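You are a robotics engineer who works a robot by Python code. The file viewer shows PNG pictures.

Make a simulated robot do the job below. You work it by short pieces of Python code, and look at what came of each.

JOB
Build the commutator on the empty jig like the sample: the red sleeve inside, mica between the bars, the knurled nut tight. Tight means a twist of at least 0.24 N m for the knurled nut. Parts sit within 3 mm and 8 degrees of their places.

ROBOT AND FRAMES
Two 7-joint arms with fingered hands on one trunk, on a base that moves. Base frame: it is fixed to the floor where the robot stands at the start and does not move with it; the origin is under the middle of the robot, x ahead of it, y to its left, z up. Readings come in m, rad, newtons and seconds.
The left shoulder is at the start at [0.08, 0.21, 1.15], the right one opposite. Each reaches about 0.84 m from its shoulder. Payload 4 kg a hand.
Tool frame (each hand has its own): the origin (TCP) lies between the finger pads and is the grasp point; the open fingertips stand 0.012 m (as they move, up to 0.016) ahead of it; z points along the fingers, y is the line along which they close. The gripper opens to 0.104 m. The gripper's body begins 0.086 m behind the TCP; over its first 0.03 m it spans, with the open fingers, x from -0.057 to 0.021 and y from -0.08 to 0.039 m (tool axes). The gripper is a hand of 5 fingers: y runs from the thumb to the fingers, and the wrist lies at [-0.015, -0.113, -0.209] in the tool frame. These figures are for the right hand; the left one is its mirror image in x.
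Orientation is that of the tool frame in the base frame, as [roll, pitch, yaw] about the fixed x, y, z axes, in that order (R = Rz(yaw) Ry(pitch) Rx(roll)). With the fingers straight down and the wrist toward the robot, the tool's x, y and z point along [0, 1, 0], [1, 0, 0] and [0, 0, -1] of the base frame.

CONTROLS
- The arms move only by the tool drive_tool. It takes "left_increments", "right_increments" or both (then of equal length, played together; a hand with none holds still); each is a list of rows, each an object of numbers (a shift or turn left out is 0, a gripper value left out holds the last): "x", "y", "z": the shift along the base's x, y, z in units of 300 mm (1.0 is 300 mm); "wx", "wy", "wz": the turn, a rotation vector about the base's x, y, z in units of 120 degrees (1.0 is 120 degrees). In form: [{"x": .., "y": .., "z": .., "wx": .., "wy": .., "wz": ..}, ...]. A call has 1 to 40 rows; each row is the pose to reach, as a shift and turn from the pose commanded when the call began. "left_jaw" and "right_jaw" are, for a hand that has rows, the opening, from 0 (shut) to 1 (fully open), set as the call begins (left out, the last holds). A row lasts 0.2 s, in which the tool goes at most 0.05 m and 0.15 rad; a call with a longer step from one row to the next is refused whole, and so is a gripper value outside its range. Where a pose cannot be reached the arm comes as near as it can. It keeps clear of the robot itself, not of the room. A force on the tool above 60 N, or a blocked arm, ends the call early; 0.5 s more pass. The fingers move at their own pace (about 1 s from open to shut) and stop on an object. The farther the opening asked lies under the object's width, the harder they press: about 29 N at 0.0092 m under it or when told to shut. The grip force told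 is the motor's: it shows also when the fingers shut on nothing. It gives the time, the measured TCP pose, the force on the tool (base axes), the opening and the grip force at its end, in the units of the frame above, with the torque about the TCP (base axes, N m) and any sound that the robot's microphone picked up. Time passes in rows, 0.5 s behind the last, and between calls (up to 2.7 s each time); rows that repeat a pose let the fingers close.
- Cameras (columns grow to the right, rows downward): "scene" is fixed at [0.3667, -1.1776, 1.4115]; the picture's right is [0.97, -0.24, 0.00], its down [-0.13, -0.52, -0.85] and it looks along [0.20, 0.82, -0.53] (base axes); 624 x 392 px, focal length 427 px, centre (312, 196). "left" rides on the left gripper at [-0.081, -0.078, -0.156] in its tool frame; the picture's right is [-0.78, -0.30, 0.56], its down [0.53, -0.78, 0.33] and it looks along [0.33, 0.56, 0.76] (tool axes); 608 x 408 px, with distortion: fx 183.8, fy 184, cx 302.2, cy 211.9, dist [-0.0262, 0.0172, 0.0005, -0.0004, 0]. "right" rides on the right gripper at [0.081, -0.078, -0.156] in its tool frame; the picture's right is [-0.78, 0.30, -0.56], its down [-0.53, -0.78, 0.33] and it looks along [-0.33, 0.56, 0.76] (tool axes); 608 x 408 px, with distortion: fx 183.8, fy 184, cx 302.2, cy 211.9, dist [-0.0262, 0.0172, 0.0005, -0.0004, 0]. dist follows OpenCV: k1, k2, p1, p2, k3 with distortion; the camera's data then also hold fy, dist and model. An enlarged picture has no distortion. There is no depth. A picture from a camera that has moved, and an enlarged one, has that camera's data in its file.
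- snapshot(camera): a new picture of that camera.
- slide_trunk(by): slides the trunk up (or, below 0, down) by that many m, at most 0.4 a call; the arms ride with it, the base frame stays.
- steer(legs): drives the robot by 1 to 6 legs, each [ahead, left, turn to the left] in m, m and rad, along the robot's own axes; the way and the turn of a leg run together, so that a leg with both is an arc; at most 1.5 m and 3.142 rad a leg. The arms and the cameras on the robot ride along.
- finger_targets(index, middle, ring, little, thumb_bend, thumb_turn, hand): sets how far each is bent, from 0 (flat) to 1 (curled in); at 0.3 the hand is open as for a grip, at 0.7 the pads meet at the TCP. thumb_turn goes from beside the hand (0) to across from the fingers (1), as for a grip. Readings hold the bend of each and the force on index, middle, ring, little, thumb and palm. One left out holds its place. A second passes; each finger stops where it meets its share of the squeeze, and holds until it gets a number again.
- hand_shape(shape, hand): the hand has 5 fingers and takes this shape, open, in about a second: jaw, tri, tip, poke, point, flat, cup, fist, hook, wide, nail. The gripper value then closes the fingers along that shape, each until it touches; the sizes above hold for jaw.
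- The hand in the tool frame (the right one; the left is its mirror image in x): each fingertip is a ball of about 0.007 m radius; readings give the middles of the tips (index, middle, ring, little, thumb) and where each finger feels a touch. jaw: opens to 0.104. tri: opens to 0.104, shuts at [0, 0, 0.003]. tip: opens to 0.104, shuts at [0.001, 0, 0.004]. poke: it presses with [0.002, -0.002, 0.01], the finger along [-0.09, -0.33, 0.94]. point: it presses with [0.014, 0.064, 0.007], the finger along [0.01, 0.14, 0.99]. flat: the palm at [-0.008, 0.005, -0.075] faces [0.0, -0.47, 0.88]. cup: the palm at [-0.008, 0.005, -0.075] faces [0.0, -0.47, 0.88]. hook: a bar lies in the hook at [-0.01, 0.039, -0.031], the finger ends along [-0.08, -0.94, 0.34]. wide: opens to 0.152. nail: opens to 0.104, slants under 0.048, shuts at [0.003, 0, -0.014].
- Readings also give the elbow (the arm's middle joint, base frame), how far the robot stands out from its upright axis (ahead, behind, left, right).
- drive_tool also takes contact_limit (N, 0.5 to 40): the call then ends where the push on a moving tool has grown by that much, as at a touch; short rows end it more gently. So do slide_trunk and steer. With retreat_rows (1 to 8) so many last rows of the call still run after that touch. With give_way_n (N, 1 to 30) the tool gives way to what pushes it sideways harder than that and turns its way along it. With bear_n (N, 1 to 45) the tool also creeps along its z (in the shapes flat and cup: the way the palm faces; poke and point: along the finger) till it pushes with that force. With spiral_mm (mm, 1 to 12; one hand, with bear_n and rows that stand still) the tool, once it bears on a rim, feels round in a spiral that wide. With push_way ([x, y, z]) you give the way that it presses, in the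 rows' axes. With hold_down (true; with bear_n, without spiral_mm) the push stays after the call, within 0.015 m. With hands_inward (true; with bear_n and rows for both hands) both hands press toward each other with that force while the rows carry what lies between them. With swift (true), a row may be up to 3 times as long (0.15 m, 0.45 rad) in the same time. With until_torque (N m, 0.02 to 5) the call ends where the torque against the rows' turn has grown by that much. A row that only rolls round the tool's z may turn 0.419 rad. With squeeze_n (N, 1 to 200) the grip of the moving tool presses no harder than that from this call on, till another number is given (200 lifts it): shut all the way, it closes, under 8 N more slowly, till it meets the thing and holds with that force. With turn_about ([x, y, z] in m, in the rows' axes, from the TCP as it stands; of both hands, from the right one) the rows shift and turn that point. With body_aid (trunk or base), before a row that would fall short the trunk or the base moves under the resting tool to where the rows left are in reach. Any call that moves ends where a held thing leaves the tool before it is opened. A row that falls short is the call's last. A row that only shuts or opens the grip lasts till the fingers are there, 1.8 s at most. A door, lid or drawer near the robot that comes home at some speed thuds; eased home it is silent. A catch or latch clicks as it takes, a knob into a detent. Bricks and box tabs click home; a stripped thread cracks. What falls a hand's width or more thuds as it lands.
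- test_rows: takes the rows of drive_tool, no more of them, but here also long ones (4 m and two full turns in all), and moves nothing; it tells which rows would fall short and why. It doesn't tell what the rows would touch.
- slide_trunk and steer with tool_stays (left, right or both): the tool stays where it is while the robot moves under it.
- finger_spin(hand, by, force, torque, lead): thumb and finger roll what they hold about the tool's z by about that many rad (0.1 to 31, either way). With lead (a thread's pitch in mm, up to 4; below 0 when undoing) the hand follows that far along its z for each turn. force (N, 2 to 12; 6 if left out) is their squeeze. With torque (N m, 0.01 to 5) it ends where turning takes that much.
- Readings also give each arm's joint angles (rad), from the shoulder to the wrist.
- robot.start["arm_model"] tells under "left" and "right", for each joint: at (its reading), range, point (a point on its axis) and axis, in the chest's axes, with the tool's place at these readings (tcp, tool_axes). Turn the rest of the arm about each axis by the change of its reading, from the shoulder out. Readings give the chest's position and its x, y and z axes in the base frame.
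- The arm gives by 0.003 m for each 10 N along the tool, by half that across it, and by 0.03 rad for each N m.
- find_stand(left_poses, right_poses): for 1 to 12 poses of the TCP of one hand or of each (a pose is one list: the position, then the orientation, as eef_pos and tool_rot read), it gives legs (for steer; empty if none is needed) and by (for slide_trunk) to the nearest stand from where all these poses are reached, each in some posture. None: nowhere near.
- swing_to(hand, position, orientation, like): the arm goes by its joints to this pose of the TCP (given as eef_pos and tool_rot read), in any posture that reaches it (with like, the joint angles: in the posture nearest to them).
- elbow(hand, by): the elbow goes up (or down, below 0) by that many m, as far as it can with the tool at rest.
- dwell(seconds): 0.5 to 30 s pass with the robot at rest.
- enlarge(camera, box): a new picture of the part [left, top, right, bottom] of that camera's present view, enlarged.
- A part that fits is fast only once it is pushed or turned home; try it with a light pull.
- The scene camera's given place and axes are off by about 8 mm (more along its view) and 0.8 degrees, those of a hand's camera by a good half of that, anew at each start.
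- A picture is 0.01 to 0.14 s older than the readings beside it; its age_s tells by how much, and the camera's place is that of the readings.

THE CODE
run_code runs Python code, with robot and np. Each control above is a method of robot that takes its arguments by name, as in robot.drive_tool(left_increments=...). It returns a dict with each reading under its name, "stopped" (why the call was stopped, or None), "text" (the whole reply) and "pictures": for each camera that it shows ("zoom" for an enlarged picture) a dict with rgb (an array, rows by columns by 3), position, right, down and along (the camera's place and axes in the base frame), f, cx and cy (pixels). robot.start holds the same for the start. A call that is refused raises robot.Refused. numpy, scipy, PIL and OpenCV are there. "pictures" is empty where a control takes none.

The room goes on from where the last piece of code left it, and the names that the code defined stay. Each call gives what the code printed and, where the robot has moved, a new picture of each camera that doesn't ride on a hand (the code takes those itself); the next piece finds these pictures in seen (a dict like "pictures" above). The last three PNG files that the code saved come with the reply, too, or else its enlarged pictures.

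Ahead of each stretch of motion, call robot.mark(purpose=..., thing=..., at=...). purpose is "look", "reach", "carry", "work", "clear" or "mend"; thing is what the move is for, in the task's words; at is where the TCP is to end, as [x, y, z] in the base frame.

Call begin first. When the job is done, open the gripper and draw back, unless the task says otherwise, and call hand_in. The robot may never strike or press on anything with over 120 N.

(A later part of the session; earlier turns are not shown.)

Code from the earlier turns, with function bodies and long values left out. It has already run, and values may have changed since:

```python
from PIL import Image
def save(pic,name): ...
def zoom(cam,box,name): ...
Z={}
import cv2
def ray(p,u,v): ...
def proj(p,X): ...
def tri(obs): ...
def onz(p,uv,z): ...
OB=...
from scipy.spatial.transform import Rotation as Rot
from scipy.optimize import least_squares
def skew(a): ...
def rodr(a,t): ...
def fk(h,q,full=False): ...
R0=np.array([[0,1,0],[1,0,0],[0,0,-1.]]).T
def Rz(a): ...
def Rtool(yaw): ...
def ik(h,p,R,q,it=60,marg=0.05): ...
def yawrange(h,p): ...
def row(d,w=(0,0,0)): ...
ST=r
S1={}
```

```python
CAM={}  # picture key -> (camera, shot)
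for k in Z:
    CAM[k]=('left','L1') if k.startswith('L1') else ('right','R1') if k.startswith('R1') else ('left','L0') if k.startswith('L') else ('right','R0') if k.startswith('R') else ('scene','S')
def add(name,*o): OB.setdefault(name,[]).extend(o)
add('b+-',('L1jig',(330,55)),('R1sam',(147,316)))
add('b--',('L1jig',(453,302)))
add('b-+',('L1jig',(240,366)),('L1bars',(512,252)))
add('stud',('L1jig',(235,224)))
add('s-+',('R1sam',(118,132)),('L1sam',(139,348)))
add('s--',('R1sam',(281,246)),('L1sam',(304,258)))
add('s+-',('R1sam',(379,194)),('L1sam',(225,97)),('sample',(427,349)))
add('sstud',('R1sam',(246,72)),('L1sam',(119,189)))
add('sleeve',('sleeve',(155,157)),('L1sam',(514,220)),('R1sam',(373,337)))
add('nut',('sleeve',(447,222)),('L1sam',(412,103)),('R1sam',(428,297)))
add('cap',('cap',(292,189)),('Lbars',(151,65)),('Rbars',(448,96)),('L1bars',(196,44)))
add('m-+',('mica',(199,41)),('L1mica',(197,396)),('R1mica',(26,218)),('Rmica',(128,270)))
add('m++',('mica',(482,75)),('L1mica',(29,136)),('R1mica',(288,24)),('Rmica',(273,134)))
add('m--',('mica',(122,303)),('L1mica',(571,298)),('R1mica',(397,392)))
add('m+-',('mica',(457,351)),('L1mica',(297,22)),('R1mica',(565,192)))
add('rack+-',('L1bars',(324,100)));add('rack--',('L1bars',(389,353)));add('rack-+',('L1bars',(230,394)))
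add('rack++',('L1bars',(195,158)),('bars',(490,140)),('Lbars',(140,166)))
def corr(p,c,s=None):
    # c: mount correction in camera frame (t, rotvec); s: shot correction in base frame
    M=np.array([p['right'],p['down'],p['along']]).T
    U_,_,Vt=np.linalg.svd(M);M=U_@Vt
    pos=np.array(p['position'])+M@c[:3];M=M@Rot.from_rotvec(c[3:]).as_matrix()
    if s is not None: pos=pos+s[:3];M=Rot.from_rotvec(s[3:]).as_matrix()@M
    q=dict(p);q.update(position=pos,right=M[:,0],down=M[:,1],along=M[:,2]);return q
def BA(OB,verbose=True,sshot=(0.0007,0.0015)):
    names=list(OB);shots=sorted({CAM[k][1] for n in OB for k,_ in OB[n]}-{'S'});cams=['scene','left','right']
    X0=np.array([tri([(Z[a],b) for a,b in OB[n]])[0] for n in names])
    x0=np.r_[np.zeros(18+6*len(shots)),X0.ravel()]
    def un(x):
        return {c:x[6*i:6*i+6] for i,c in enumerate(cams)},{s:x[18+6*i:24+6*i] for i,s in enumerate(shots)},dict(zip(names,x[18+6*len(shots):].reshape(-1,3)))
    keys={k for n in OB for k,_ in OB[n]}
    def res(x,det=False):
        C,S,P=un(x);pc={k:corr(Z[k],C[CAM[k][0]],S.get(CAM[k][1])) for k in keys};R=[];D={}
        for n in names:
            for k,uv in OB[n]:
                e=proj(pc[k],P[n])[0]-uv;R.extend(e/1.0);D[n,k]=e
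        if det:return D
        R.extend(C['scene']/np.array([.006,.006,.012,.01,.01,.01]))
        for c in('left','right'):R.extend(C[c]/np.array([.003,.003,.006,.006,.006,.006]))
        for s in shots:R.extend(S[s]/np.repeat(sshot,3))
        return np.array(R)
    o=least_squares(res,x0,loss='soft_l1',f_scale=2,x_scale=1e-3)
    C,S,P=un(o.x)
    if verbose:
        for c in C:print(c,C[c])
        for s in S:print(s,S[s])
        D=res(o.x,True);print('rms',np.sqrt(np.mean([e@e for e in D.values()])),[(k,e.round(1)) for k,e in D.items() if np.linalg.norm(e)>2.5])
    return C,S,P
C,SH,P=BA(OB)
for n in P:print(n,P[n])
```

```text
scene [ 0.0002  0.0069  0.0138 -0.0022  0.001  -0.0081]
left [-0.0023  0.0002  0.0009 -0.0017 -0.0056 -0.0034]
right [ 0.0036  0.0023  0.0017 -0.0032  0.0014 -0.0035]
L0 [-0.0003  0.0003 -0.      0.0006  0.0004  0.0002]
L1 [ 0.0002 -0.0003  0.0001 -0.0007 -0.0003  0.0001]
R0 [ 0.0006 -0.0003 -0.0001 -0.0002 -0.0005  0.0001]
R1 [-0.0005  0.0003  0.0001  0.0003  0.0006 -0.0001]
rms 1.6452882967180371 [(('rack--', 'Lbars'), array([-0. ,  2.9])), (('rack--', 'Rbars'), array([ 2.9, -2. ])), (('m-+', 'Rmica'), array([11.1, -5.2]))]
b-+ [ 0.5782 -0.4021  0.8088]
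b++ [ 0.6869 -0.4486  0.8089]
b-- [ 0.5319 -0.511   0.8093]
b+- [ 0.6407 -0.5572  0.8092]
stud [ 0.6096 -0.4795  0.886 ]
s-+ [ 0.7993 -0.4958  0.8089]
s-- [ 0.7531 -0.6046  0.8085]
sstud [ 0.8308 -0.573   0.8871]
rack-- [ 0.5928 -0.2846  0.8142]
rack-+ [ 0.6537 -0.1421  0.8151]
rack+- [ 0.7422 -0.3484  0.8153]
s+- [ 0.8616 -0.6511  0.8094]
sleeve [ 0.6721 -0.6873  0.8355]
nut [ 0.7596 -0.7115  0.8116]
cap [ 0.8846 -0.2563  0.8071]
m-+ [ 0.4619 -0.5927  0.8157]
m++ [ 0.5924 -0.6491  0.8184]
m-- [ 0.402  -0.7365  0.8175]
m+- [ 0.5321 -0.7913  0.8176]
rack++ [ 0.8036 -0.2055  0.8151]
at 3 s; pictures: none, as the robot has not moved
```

```python
OB['m-+']=OB['m-+'][:3]
C,SH,P=BA(OB,False)
O=np.mean([P[k] for k in('b-+','b++','b--','b+-')],0);O[2]=0
ANG=np.radians(-23.05);RB=Rz(ANG)
def W(b): return np.asarray(b,float)@RB.T+O
def B(w): return (np.asarray(w,float)-O)@RB
print(O)
for n in P:print(n,B(P[n]))
def PC(k): return corr(Z[k],C[CAM[k][0]],SH.get(CAM[k][1]))
def circ(r,z,c=(0,0),n=90,a0=0,a1=2*np.pi):
    a=np.linspace(a0,a1,n);return np.stack([c[0]+r*np.cos(a),c[1]+r*np.sin(a),np.full(n,z)],1)
def overlay(p,curves,scale=2,crop=None,col=(0,255,0)):
    im=cv2.resize(np.ascontiguousarray(p['rgb']).astype(np.uint8),None,fx=scale,fy=scale,interpolation=cv2.INTER_CUBIC)
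    for c in curves:
        cc=col
        if isinstance(c,tuple): c,cc=c
        uv=(proj(p,W(c))+OFF)*scale-0.5
        if len(uv)==1: cv2.drawMarker(im,tuple(np.round(uv[0]).astype(int)),cc,cv2.MARKER_CROSS,9,1)
        else: cv2.polylines(im,[np.round(uv*16).astype(np.int32)],False,cc,1,cv2.LINE_AA,4)
    if crop is not None: im=im[int(crop[1]*scale):int(crop[3]*scale),int(crop[0]*scale):int(crop[2]*scale)]
    return im
OFF=0.5
def sv(im,name): Image.fromarray(im).save(name)
def hcat(ims):
    h=max(i.shape[0] for i in ims);return np.hstack([np.pad(i,((0,h-i.shape[0]),(0,4),(0,0))) for i in ims])
def vcat(ims):
    w=max(i.shape[1] for i in ims);return np.vstack([np.pad(i,((0,4),(0,w-i.shape[1]),(0,0))) for i in ims])
cur=[circ(.048,.838),circ(.041,.838),circ(.048,.818),circ(.019,.86),circ(.019,.818),circ(.006,.886)]
sv(overlay(PC('jig'),cur,3,(150,40,450,330)),'a.png')
sv(overlay(PC('L1jig'),cur,3,(170,90,400,340)),'b.png')
sv(overlay(PC('Ljig'),cur,3,(130,70,470,300)),'c.png')
```

```text
[ 0.6086 -0.4802  0.    ]
b-+ [-0.059   0.0592  0.8096]
b++ [0.059  0.0588 0.8097]
b-- [-0.0591 -0.0589  0.8103]
b+- [ 0.059  -0.0591  0.8102]
stud [0.0002 0.0004 0.8867]
s-+ [0.1808 0.0592 0.8096]
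s-- [ 0.1808 -0.0588  0.8094]
sstud [0.2399 0.0006 0.8877]
rack-- [-0.0913  0.173   0.8149]
rack-+ [-0.091   0.3278  0.8155]
rack+- [0.0709 0.1725 0.8159]
s+- [ 0.2985 -0.0593  0.8103]
sleeve [ 0.1386 -0.1663  0.8367]
nut [ 0.2283 -0.1545  0.8127]
cap [0.1658 0.3126 0.8074]
m-+ [-0.0908 -0.1621  0.8191]
m++ [ 0.0504 -0.1623  0.8196]
m-- [-0.0903 -0.3168  0.8194]
m+- [ 0.0505 -0.3164  0.8192]
rack++ [0.0716 0.3279 0.8154]
at 3 s; pictures: a.png, b.png, c.png
```

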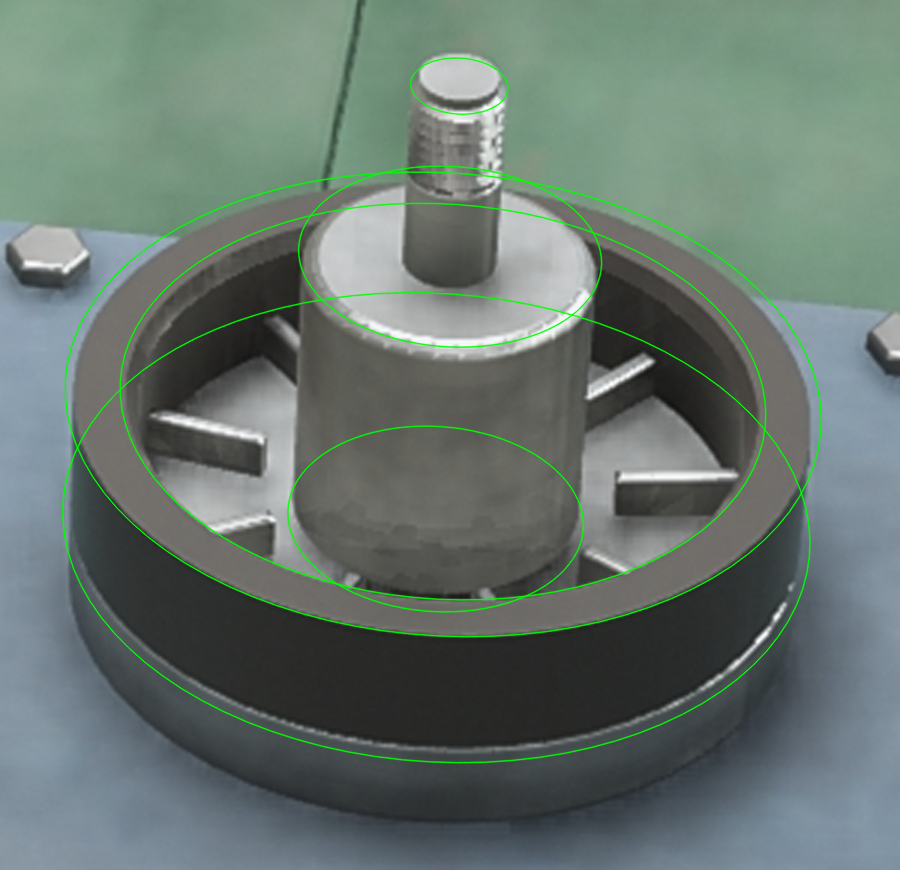

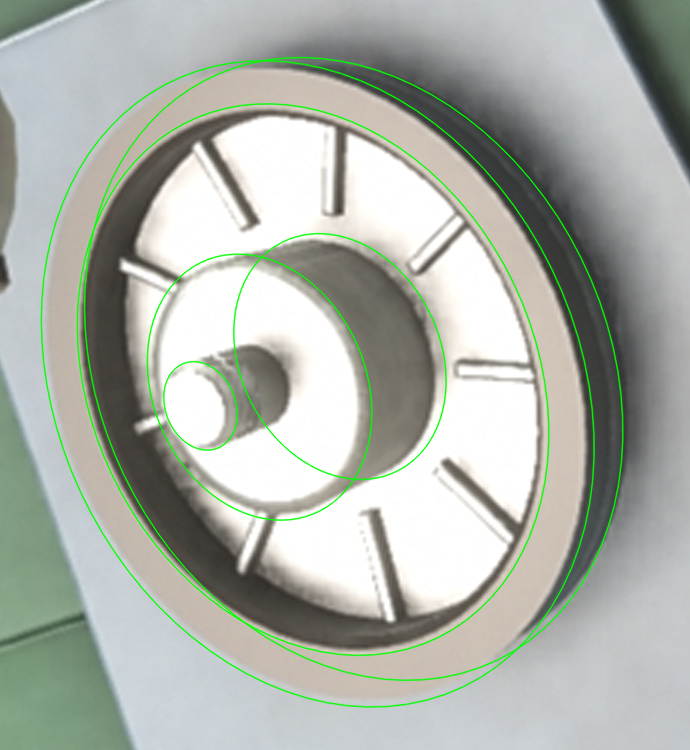

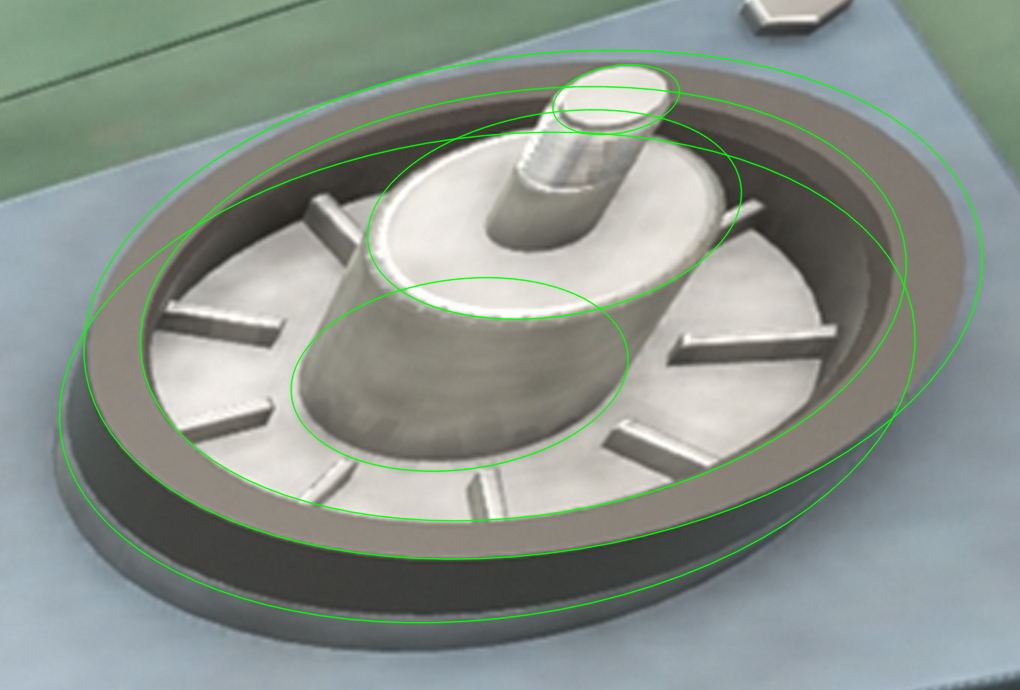

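```python
def cp(uv,scale,off): return (uv[0]/scale+off[0],uv[1]/scale+off[1])
def pol(b): return round(float(np.hypot(b[0],b[1]))*1000,1),round(float(np.degrees(np.arctan2(b[1],b[0]))),1),round(float(b[2]),4)
for uv in[(250,226),(333,212),(416,268),(458,368),(440,467),(369,513),(200,147),(333,128),(122,265),(138,428),(243,572),(392,618)]:
    print(uv,pol(B(onz(PC('L1jig'),cp(uv,3,(170,90)),0.823))))
for uv in[(165,305),(283,320),(270,400),(349,462),(490,468),(625,424),(685,338),(835,330),(758,203),(322,198)]:
    print(uv,pol(B(onz(PC('Ljig'),cp(uv,3,(130,70)),0.823))))
for uv in[(152,413),(265,438),(272,516),(618,476),(736,474),(650,358)]:
    print(uv,pol(B(onz(PC('jig'),cp(uv,3,(150,40)),0.823))))
c=(0.24,0)
cur=[circ(.047,.837,c),circ(.038,.868,c),circ(.03,.868,c),circ(.05,.868,c),circ(.016,.888,c),circ(.028,.874,c)]
sv(overlay(PC('sample'),cur,3,(150,60,430,330)),'a.png')
sv(overlay(PC('L1sam'),cur,4,(50,100,270,310)),'b.png')
sv(overlay(PC('Lsam'),cur,4,(160,70,420,320)),'c.png')
```

```text
(250, 226) (23.0, 10.1, 0.823)
(333, 212) (23.1, -30.5, 0.823)
(416, 268) (23.0, -70.8, 0.823)
(458, 368) (22.9, -110.9, 0.823)
(440, 467) (23.3, -151.2, 0.823)
(369, 513) (23.6, 170.3, 0.823)
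(200, 147) (38.0, 11.0, 0.823)
(333, 128) (36.8, -29.5, 0.823)
(122, 265) (39.1, 51.5, 0.823)
(138, 428) (39.3, 90.4, 0.823)
(243, 572) (39.3, 130.2, 0.823)
(392, 618) (38.6, 169.0, 0.823)
(165, 305) (39.1, 49.2, 0.823)
(283, 320) (23.5, 47.1, 0.823)
(270, 400) (22.9, 87.9, 0.823)
(349, 462) (23.1, 130.2, 0.823)
(490, 468) (22.6, 171.5, 0.823)
(625, 424) (23.6, -148.7, 0.823)
(685, 338) (23.8, -107.9, 0.823)
(835, 330) (38.9, -108.8, 0.823)
(758, 203) (39.4, -69.3, 0.823)
(322, 198) (38.8, 9.2, 0.823)
(152, 413) (39.0, 166.9, 0.823)
(265, 438) (23.6, 165.1, 0.823)
(272, 516) (22.2, -154.0, 0.823)
(618, 476) (23.7, 14.3, 0.823)
(736, 474) (38.9, 13.1, 0.823)
(650, 358) (40.2, 51.4, 0.823)
at 3 s; pictures: a.png, b.png, c.png
```

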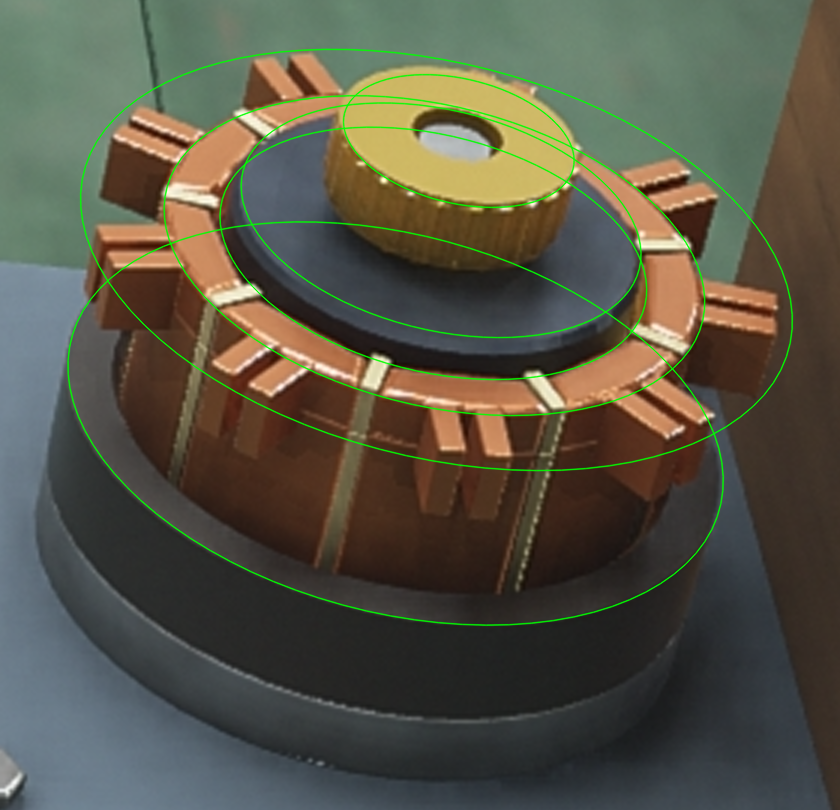

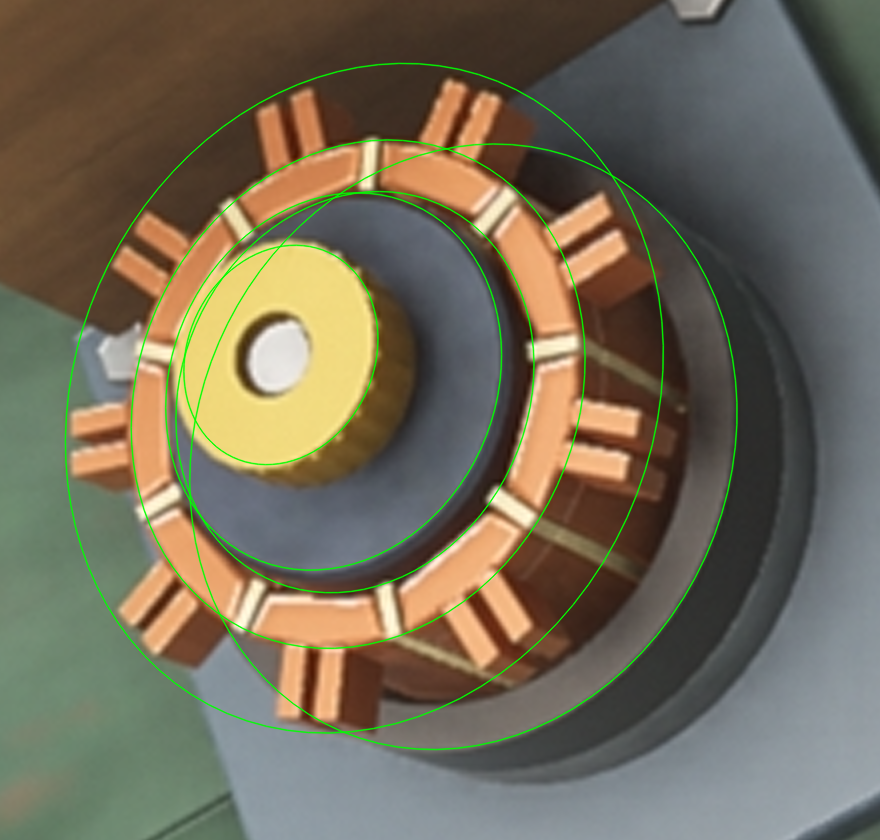

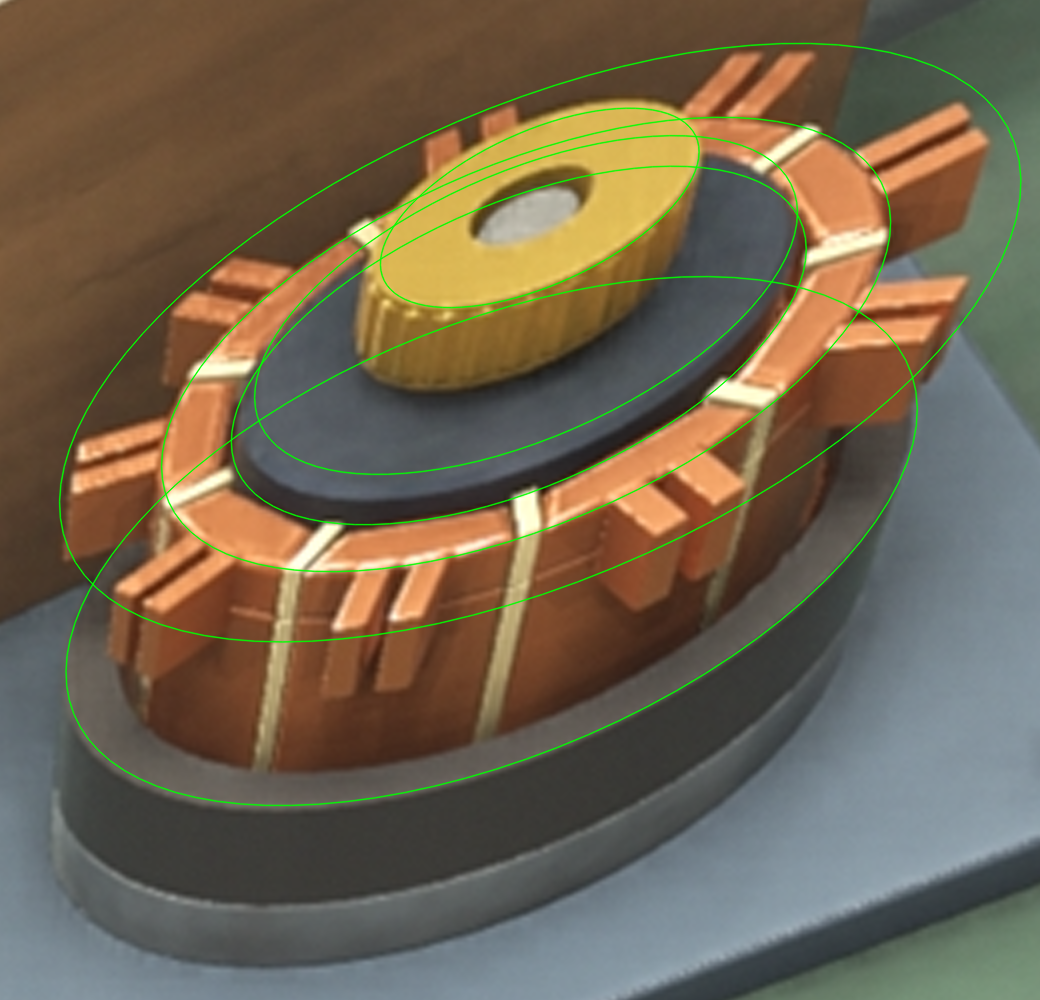

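```python
LOG=[];LAST=dict(ST)
def meas(h,r=None):
    r=r or LAST
    return np.array(r[h+'_eef_pos']),Rot.from_euler('xyz',r[h+'_tool_rot']).as_matrix()
def yaw_of(R,near=0):
    M=RB.T@R@R0.T;a=np.arctan2(M[1,0]-M[0,1],M[0,0]+M[1,1]);return a+2*np.pi*np.round((near-a)/(2*np.pi))
CMD={}
for h in('left','right'):
    p,R=meas(h);CMD[h]=np.r_[B(p),yaw_of(R),0,0]   # u,v,z,yaw,tilt about tool x,tilt about tool y
def Rc(c): return RB@Rz(c[3])@R0@Rot.from_rotvec([c[4],c[5],0]).as_matrix()
def upd(r):
    LAST.update({k:v for k,v in r.items() if k!='pictures'});LOG.append({k:v for k,v in r.items() if k not in('pictures','text')});return r
def brief(h,r=None):
    r=r or LAST;p,R=meas(h,r);b=B(p)
    e=Rot.from_matrix(Rc(CMD[h]).T@R).as_rotvec()
    print(f"t={r['t']} {h}: at {b.round(4)} yaw {np.degrees(yaw_of(R,CMD[h][3])):.1f} | meas-cmd mm {(1000*(b-CMD[h][:3])).round(1)} rot deg {np.degrees(e).round(2)} | F {(np.array(r[h+'_ft_force'])@RB).round(1)} T {(np.array(r[h+'_torque'])@RB).round(2)} open {r[h+'_opening']} grip {r[h+'_grasp_force']} ff {r[h+'_finger forces']} stopped {r['stopped']}")
    known=('t','text','stopped','pictures','trunk travel left (down, up)','robot x, y, heading','stands out','chest position','chest axes')
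    ex={k:v for k,v in r.items() if k not in known and not any(k.startswith(s+x) for s in('left_','right_') for x in('eef','tool_rot','ft_force','torque','opening','grasp','shape','bend','finger','joint','elbow'))}
    if ex and r is not LAST:print('   ',ex)
def full(c,prev):
    c=list(c);return np.array(c+list(prev[len(c):]),float)
def dense(pts,rad=0.02):
    out=[pts[0]]
    for i in range(1,len(pts)-1):
        a,b,c=pts[i-1],pts[i],pts[i+1]
        la=max(np.linalg.norm((b-a)[:3]),1e-6);lc=max(np.linalg.norm((c-b)[:3]),1e-6)
        rr=rad[i-1] if hasattr(rad,'__len__') else rad
        s=b+(a-b)*min(0.5,rr/la);e=b+(c-b)*min(0.5,rr/lc)
        for t in np.linspace(0,1,12):out.append((1-t)**2*s+2*t*(1-t)*b+t*t*e)
    out.append(pts[-1]);return np.array(out)
def plan(h,wps,v=0.04,w=0.135,rad=0.02,n=None,ease=2.0):
    pts=[CMD[h].copy()]
    for c in wps:pts.append(full(c,pts[-1]))
    D=dense(pts,rad);d=np.diff(D,axis=0)
    s=np.r_[0,np.cumsum(np.maximum(np.linalg.norm(d[:,:3],axis=1)/v,np.linalg.norm(d[:,3:],axis=1)/w)+1e-9)]
    if n is None:n=max(1,int(np.ceil(s[-1]+ease-1)))
    k=np.arange(n)+1.;sp=np.minimum(1,np.minimum(k,n+1-k)/ease) if ease>1 else np.ones(n)
    ss=np.cumsum(sp)/sp.sum()*s[-1]
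    return np.array([np.interp(ss,s,D[:,j]) for j in range(6)]).T
def torows(h,T):
    c0=CMD[h];Rs=Rc(c0);rows=[]
    for c in T:
        if np.allclose(c[4:],c0[4:]):wv=np.array([0,0,c[3]-c0[3]])
        else:wv=Rot.from_matrix(Rc(c)@Rs.T).as_rotvec()
        rows.append(row(RB@(c[:3]-c0[:3]),wv))
    return rows
def run(T,jaw={},test=False,quiet=False,**kw):
    n=max(len(t) for t in T.values());a=dict(kw)
    for h,t in T.items():
        t=np.vstack([t]+[t[-1:]]*(n-len(t)));a[h+'_increments']=torows(h,t)
    if test:
        r=robot.test_rows(**{k:v for k,v in a.items() if k.endswith('increments')});return [l for l in r['text'].split('\n') if 'fingertips' not in l]
    for h,j in jaw.items():a[h+'_jaw']=float(np.clip(j/0.104,0,1))
    r=upd(robot.drive_tool(**a))
    for h,t in T.items():
        if r['stopped'] or 'bear_n' in kw or 'give_way_n' in kw:
            p,R=meas(h,r);c=t[-1].copy();c[:3]=B(p)
            if abs(t[-1][3]-CMD[h][3])>1e-6:c[3]=yaw_of(R,(t[-1][3]+CMD[h][3])/2)
            CMD[h]=c
        else:CMD[h]=t[-1].copy()
        if not quiet:brief(h,r)
    return r
def mark(purpose,thing,b): robot.mark(purpose=purpose,thing=thing,at=[round(float(x),4) for x in W(np.array(b[:3]))])
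def snap(c,name=None):
    p=robot.snapshot(camera=c)['pictures'][c]
    if name:save(p,name)
    return p
print(CMD)
TR=plan('right',[[0.1386,-0.1663,0.895,np.radians(15)]]);TL=plan('left',[[-0.03,0.19,0.95,0]],n=len(TR))
print(len(TR),run({'left':TL,'right':TR},test=True))
mark('reach','red sleeve',TR[-1])
r=upd(robot.hand_shape(shape='tri',hand='right'));r=upd(robot.hand_shape(shape='tip',hand='left'))
r=run({'left':TL,'right':TR},jaw={'right':0.066,'left':0.026})
for h in('left','right'):print(r[h+'_fingertips'],r[h+'_bend'],r[h+'_joint angles'])
print(r['trunk travel left (down, up)'],list(r['pictures']))
S2={'left':snap('left','a.png'),'right':snap('right','b.png')}
```

```text
{'left': array([ 0.0781, -0.1023,  1.1665,  0.0025,  0.    ,  0.    ]), 'right': array([-0.0942, -0.4622,  1.1361,  0.0025,  0.    ,  0.    ])}
13 ['every row is in reach']
t=8.7 left: at [-0.0319  0.1923  0.9507] yaw 0.1 | meas-cmd mm [-1.9  2.3  0.7] rot deg [ 0.09  0.11 -0.14] | F [-0.1  0.6 -0.1] T [ 0.01  0.01 -0.02] open 0.0245 grip 0.1 ff [0.0, 0.0, 0.1, 0.1, 0.0, 0.1] stopped None
    {"left joints allow a turn about the tool's z of": [1.92, -3.84], "right joints allow a turn about the tool's z of": [2.793, -2.269]}
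t=8.7 right: at [ 0.1383 -0.166   0.8963] yaw 15.0 | meas-cmd mm [-0.3  0.3  1.3] rot deg [0.26 0.29 0.02] | F [-1.1 -0.  -0.6] T [-0.01  0.02 -0.02] open 0.0657 grip 0.0 ff [0.1, 0.0, 0.0, 0.0, 0.1, 0.0] stopped None
    {"left joints allow a turn about the tool's z of": [1.92, -3.84], "right joints allow a turn about the tool's z of": [2.793, -2.269]}
[[-0.0004, 0.0198, 0.0042], [0.008, -0.0034, -0.0476], [0.0249, -0.0072, -0.0552], [0.0354, -0.0085, -0.0618], [0.0016, -0.0207, 0.003]] [0.59, 0.93, 0.95, 0.96, 0.6, 1.0] [-1.073, 1.045, 1.253, 2.337, -0.777, -1.782, -0.883]
[[0.0091, 0.0401, 0.0042], [-0.0083, 0.0406, 0.004], [-0.0252, -0.0061, -0.055], [-0.036, -0.0076, -0.0623], [0.0001, -0.0399, 0.0024]] [0.45, 0.44, 0.95, 0.96, 0.45, 0.99] [0.771, 1.084, -1.244, 1.649, 0.81, -1.312, 0.445]
[-0.525, 0.315] []
at 9 s; pictures: scene, a.png, b.png
```

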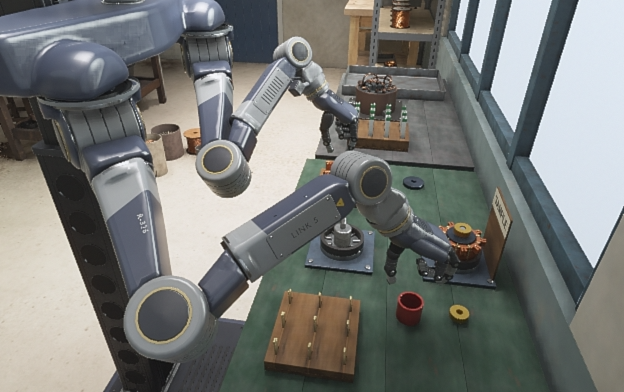

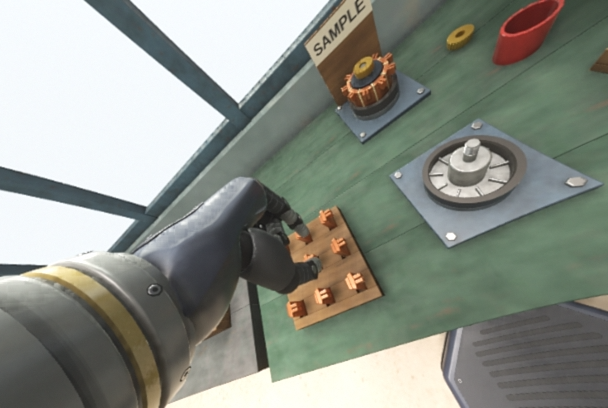

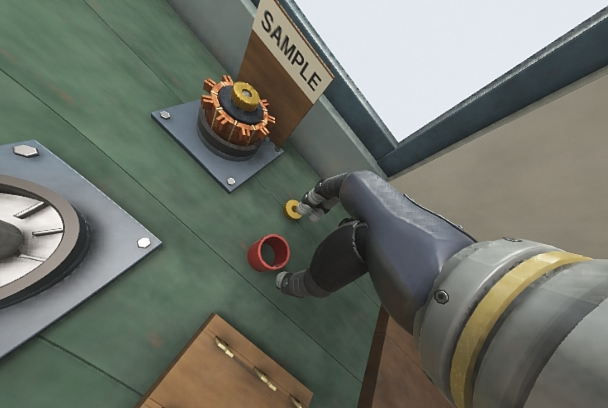

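```python
def Zm(key,cam,box,shot,name=None):
    r=robot.enlarge(camera=cam,box=[int(b) for b in box]);Z[key]=r['pictures']['zoom'];CAM[key]=(cam,shot if cam!='scene' else 'S')
    if name:save(Z[key],name)
    return Z[key]
Zm('L2jig','left',[385,110,608,255],'L2','a.png')
Zm('L2bars','left',[255,195,400,335],'L2','b.png')
Zm('L2sam','left',[325,10,490,145],'L2','c.png')
print(robot.enlarge(camera='left',box=[385,110,608,255]).keys())
```

```text
dict_keys(['stopped', 'text', '2.80 times; it has an f, cx and cy of its own', 'pictures'])
at 9 s; pictures: a.png, b.png, c.png
```

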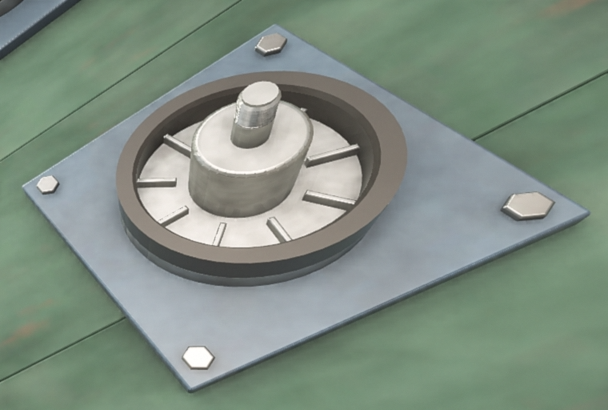

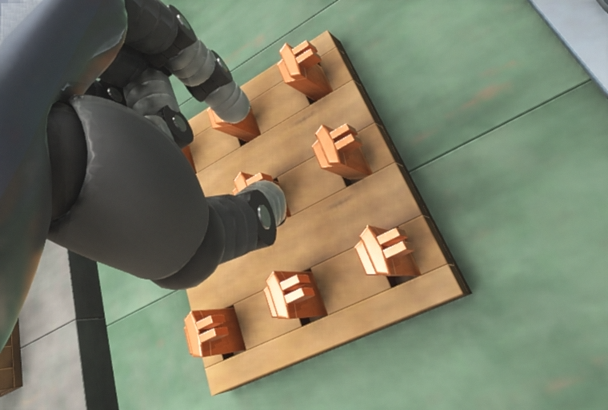

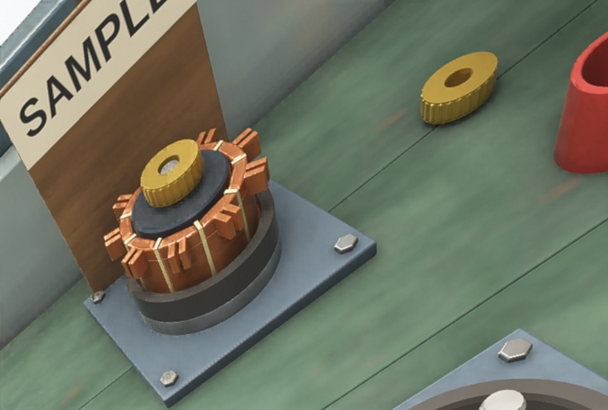

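```python
Zm('R2sl','right',[225,185,375,305],'R2','a.png')
Zm('R2sam','right',[140,65,320,200],'R2','b.png')
Zm('R2jig','right',[0,130,230,340],'R2','c.png')
```

```text
at 9 s; pictures: a.png, b.png, c.png
```

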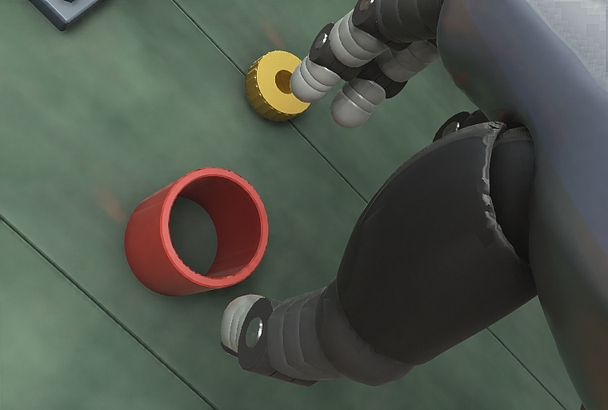

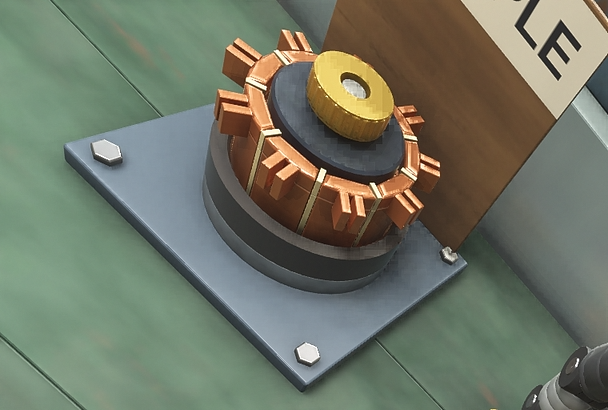

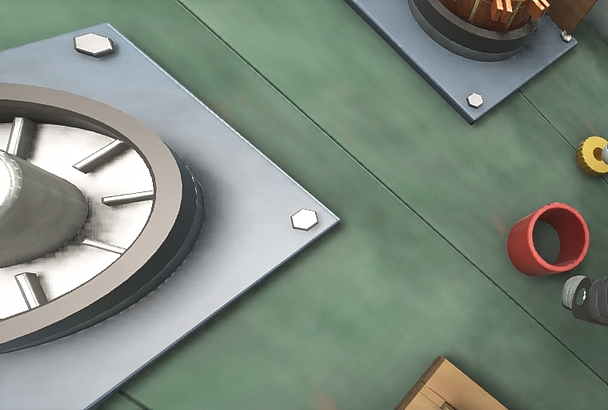

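```python
add('b++',('L2jig',(48,184)),('R2jig',(93,43)))
add('b+-',('L2jig',(271,43)),('L2sam',(516,349)),('R2jig',(304,218)))
add('b-+',('L2jig',(198,356)))
add('b--',('L2jig',(528,205)))
add('stud',('L2jig',(260,94)))
add('s-+',('L2sam',(169,377)),('R2sam',(106,149)))
add('s--',('L2sam',(346,242)),('R2sam',(307,353)),('R2jig',(475,100)))
add('s+-',('R2sam',(449,254)))
add('nut',('L2sam',(459,78)),('R2sl',(286,81)))
add('sleeve',('R2sl',(214,227)),('R2jig',(558,237)))
add('rack--',('L2bars',(464,294)));add('rack+-',('L2bars',(328,31)));add('rack-+',('L2bars',(211,394)))
add('m++',('R2jig',(440,356)))
C,SH,P=BA(OB,sshot=(0.001,0.002))
for n in P:print(n,B(P[n]))
```

```text
scene [ 0.0007  0.0059  0.0153 -0.0017  0.0006 -0.0081]
left [-0.0038  0.0004  0.0012 -0.0019 -0.0052 -0.0034]
right [ 0.0021  0.0023  0.0014 -0.0015  0.0016 -0.003 ]
L0 [-0.0003  0.0005  0.      0.0007 -0.0003 -0.0001]
L1 [ 0.0001 -0.0003  0.0002  0.0001 -0.0003  0.0005]
L2 [ 0.0002 -0.0001 -0.0001 -0.0004  0.0005  0.0002]
R0 [ 0.0006 -0.0002  0.0001  0.0003 -0.0013 -0.001 ]
R1 [-0.0002  0.0005  0.0001  0.0004  0.0004 -0.0005]
R2 [-0.0004 -0.0005 -0.0001 -0.0008  0.0011  0.0017]
rms 0.8359398862733536 [(('rack--', 'Lbars'), array([0.2, 3.2])), (('rack--', 'Rbars'), array([ 2.9, -2. ])), (('m++', 'R2jig'), array([2.2, 1.2]))]
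b-+ [-0.0587  0.0614  0.8097]
b++ [0.0592 0.0614 0.8098]
b-- [-0.0588 -0.0567  0.81  ]
b+- [ 0.0595 -0.0568  0.8099]
stud [0.0004 0.0026 0.8867]
s-+ [0.1813 0.0618 0.8099]
s-- [ 0.1815 -0.0565  0.8096]
sstud [0.2405 0.003  0.888 ]
rack-- [-0.0915  0.1753  0.815 ]
rack-+ [-0.0911  0.3303  0.8161]
rack+- [0.0711 0.1752 0.8162]
s+- [ 0.2994 -0.0564  0.81  ]
sleeve [ 0.1391 -0.1642  0.8364]
nut [ 0.229  -0.1525  0.813 ]
cap [0.1659 0.3155 0.8082]
m-+ [-0.0905 -0.1601  0.8185]
m++ [ 0.0512 -0.1596  0.8184]
m-- [-0.0898 -0.3151  0.8186]
m+- [ 0.0512 -0.3145  0.8185]
rack++ [0.0715 0.3305 0.8161]
at 9 s; pictures: none, as the robot has not moved
```

```python
def tipsW(h,r=None):
    r=r or LAST;p,R=meas(h,r);return np.array(r[h+'_fingertips'])@R.T+p
def sph(p,Xw,rad=0.007):
    d=Xw-p['position'];L=np.linalg.norm(d);d=d/L;a=np.cross(d,[0.1,0.2,1]);a/=np.linalg.norm(a);b=np.cross(d,a);t=np.linspace(0,2*np.pi,40)
    return B(Xw+rad*(np.outer(np.cos(t),a)+np.outer(np.sin(t),b)))
def zoomat(key,cam,Xb,shot,half=(52,34)):
    base=robot.start['pictures']['scene'] if cam=='scene' else snap(cam)
    uv=proj(corr(base,C[cam]),W(np.array(Xb)))[0]
    Hh,Ww=base['rgb'].shape[:2]
    u=np.clip(uv[0],half[0],Ww-half[0]);v=np.clip(uv[1],half[1],Hh-half[1])
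    return Zm(key,cam,[u-half[0],v-half[1],u+half[0],v+half[1]],shot)
ims=[]
for h,k,sh in(('left','L2tip','L2'),('right','R2tip','R2')):
    zoomat(k,h,B(meas(h)[0]),sh,(60,45) if h=='left' else (75,60));p=PC(k)
    ims.append(overlay(p,[sph(p,x) for x in tipsW(h)[[0,1,4]]],2))
sv(ims[0],'a.png');sv(ims[1],'b.png')
ims=[]
for h,k in(('left','S2l'),('right','S2r')):
    zoomat(k,'scene',B(meas(h)[0])+[0,0,0.02],'S');p=PC(k)
    ims.append(overlay(p,[sph(p,x) for x in tipsW(h)[[0,1,4]]],2))
sv(vcat(ims),'c.png')
```

```text
at 9 s; pictures: a.png, b.png, c.png
```

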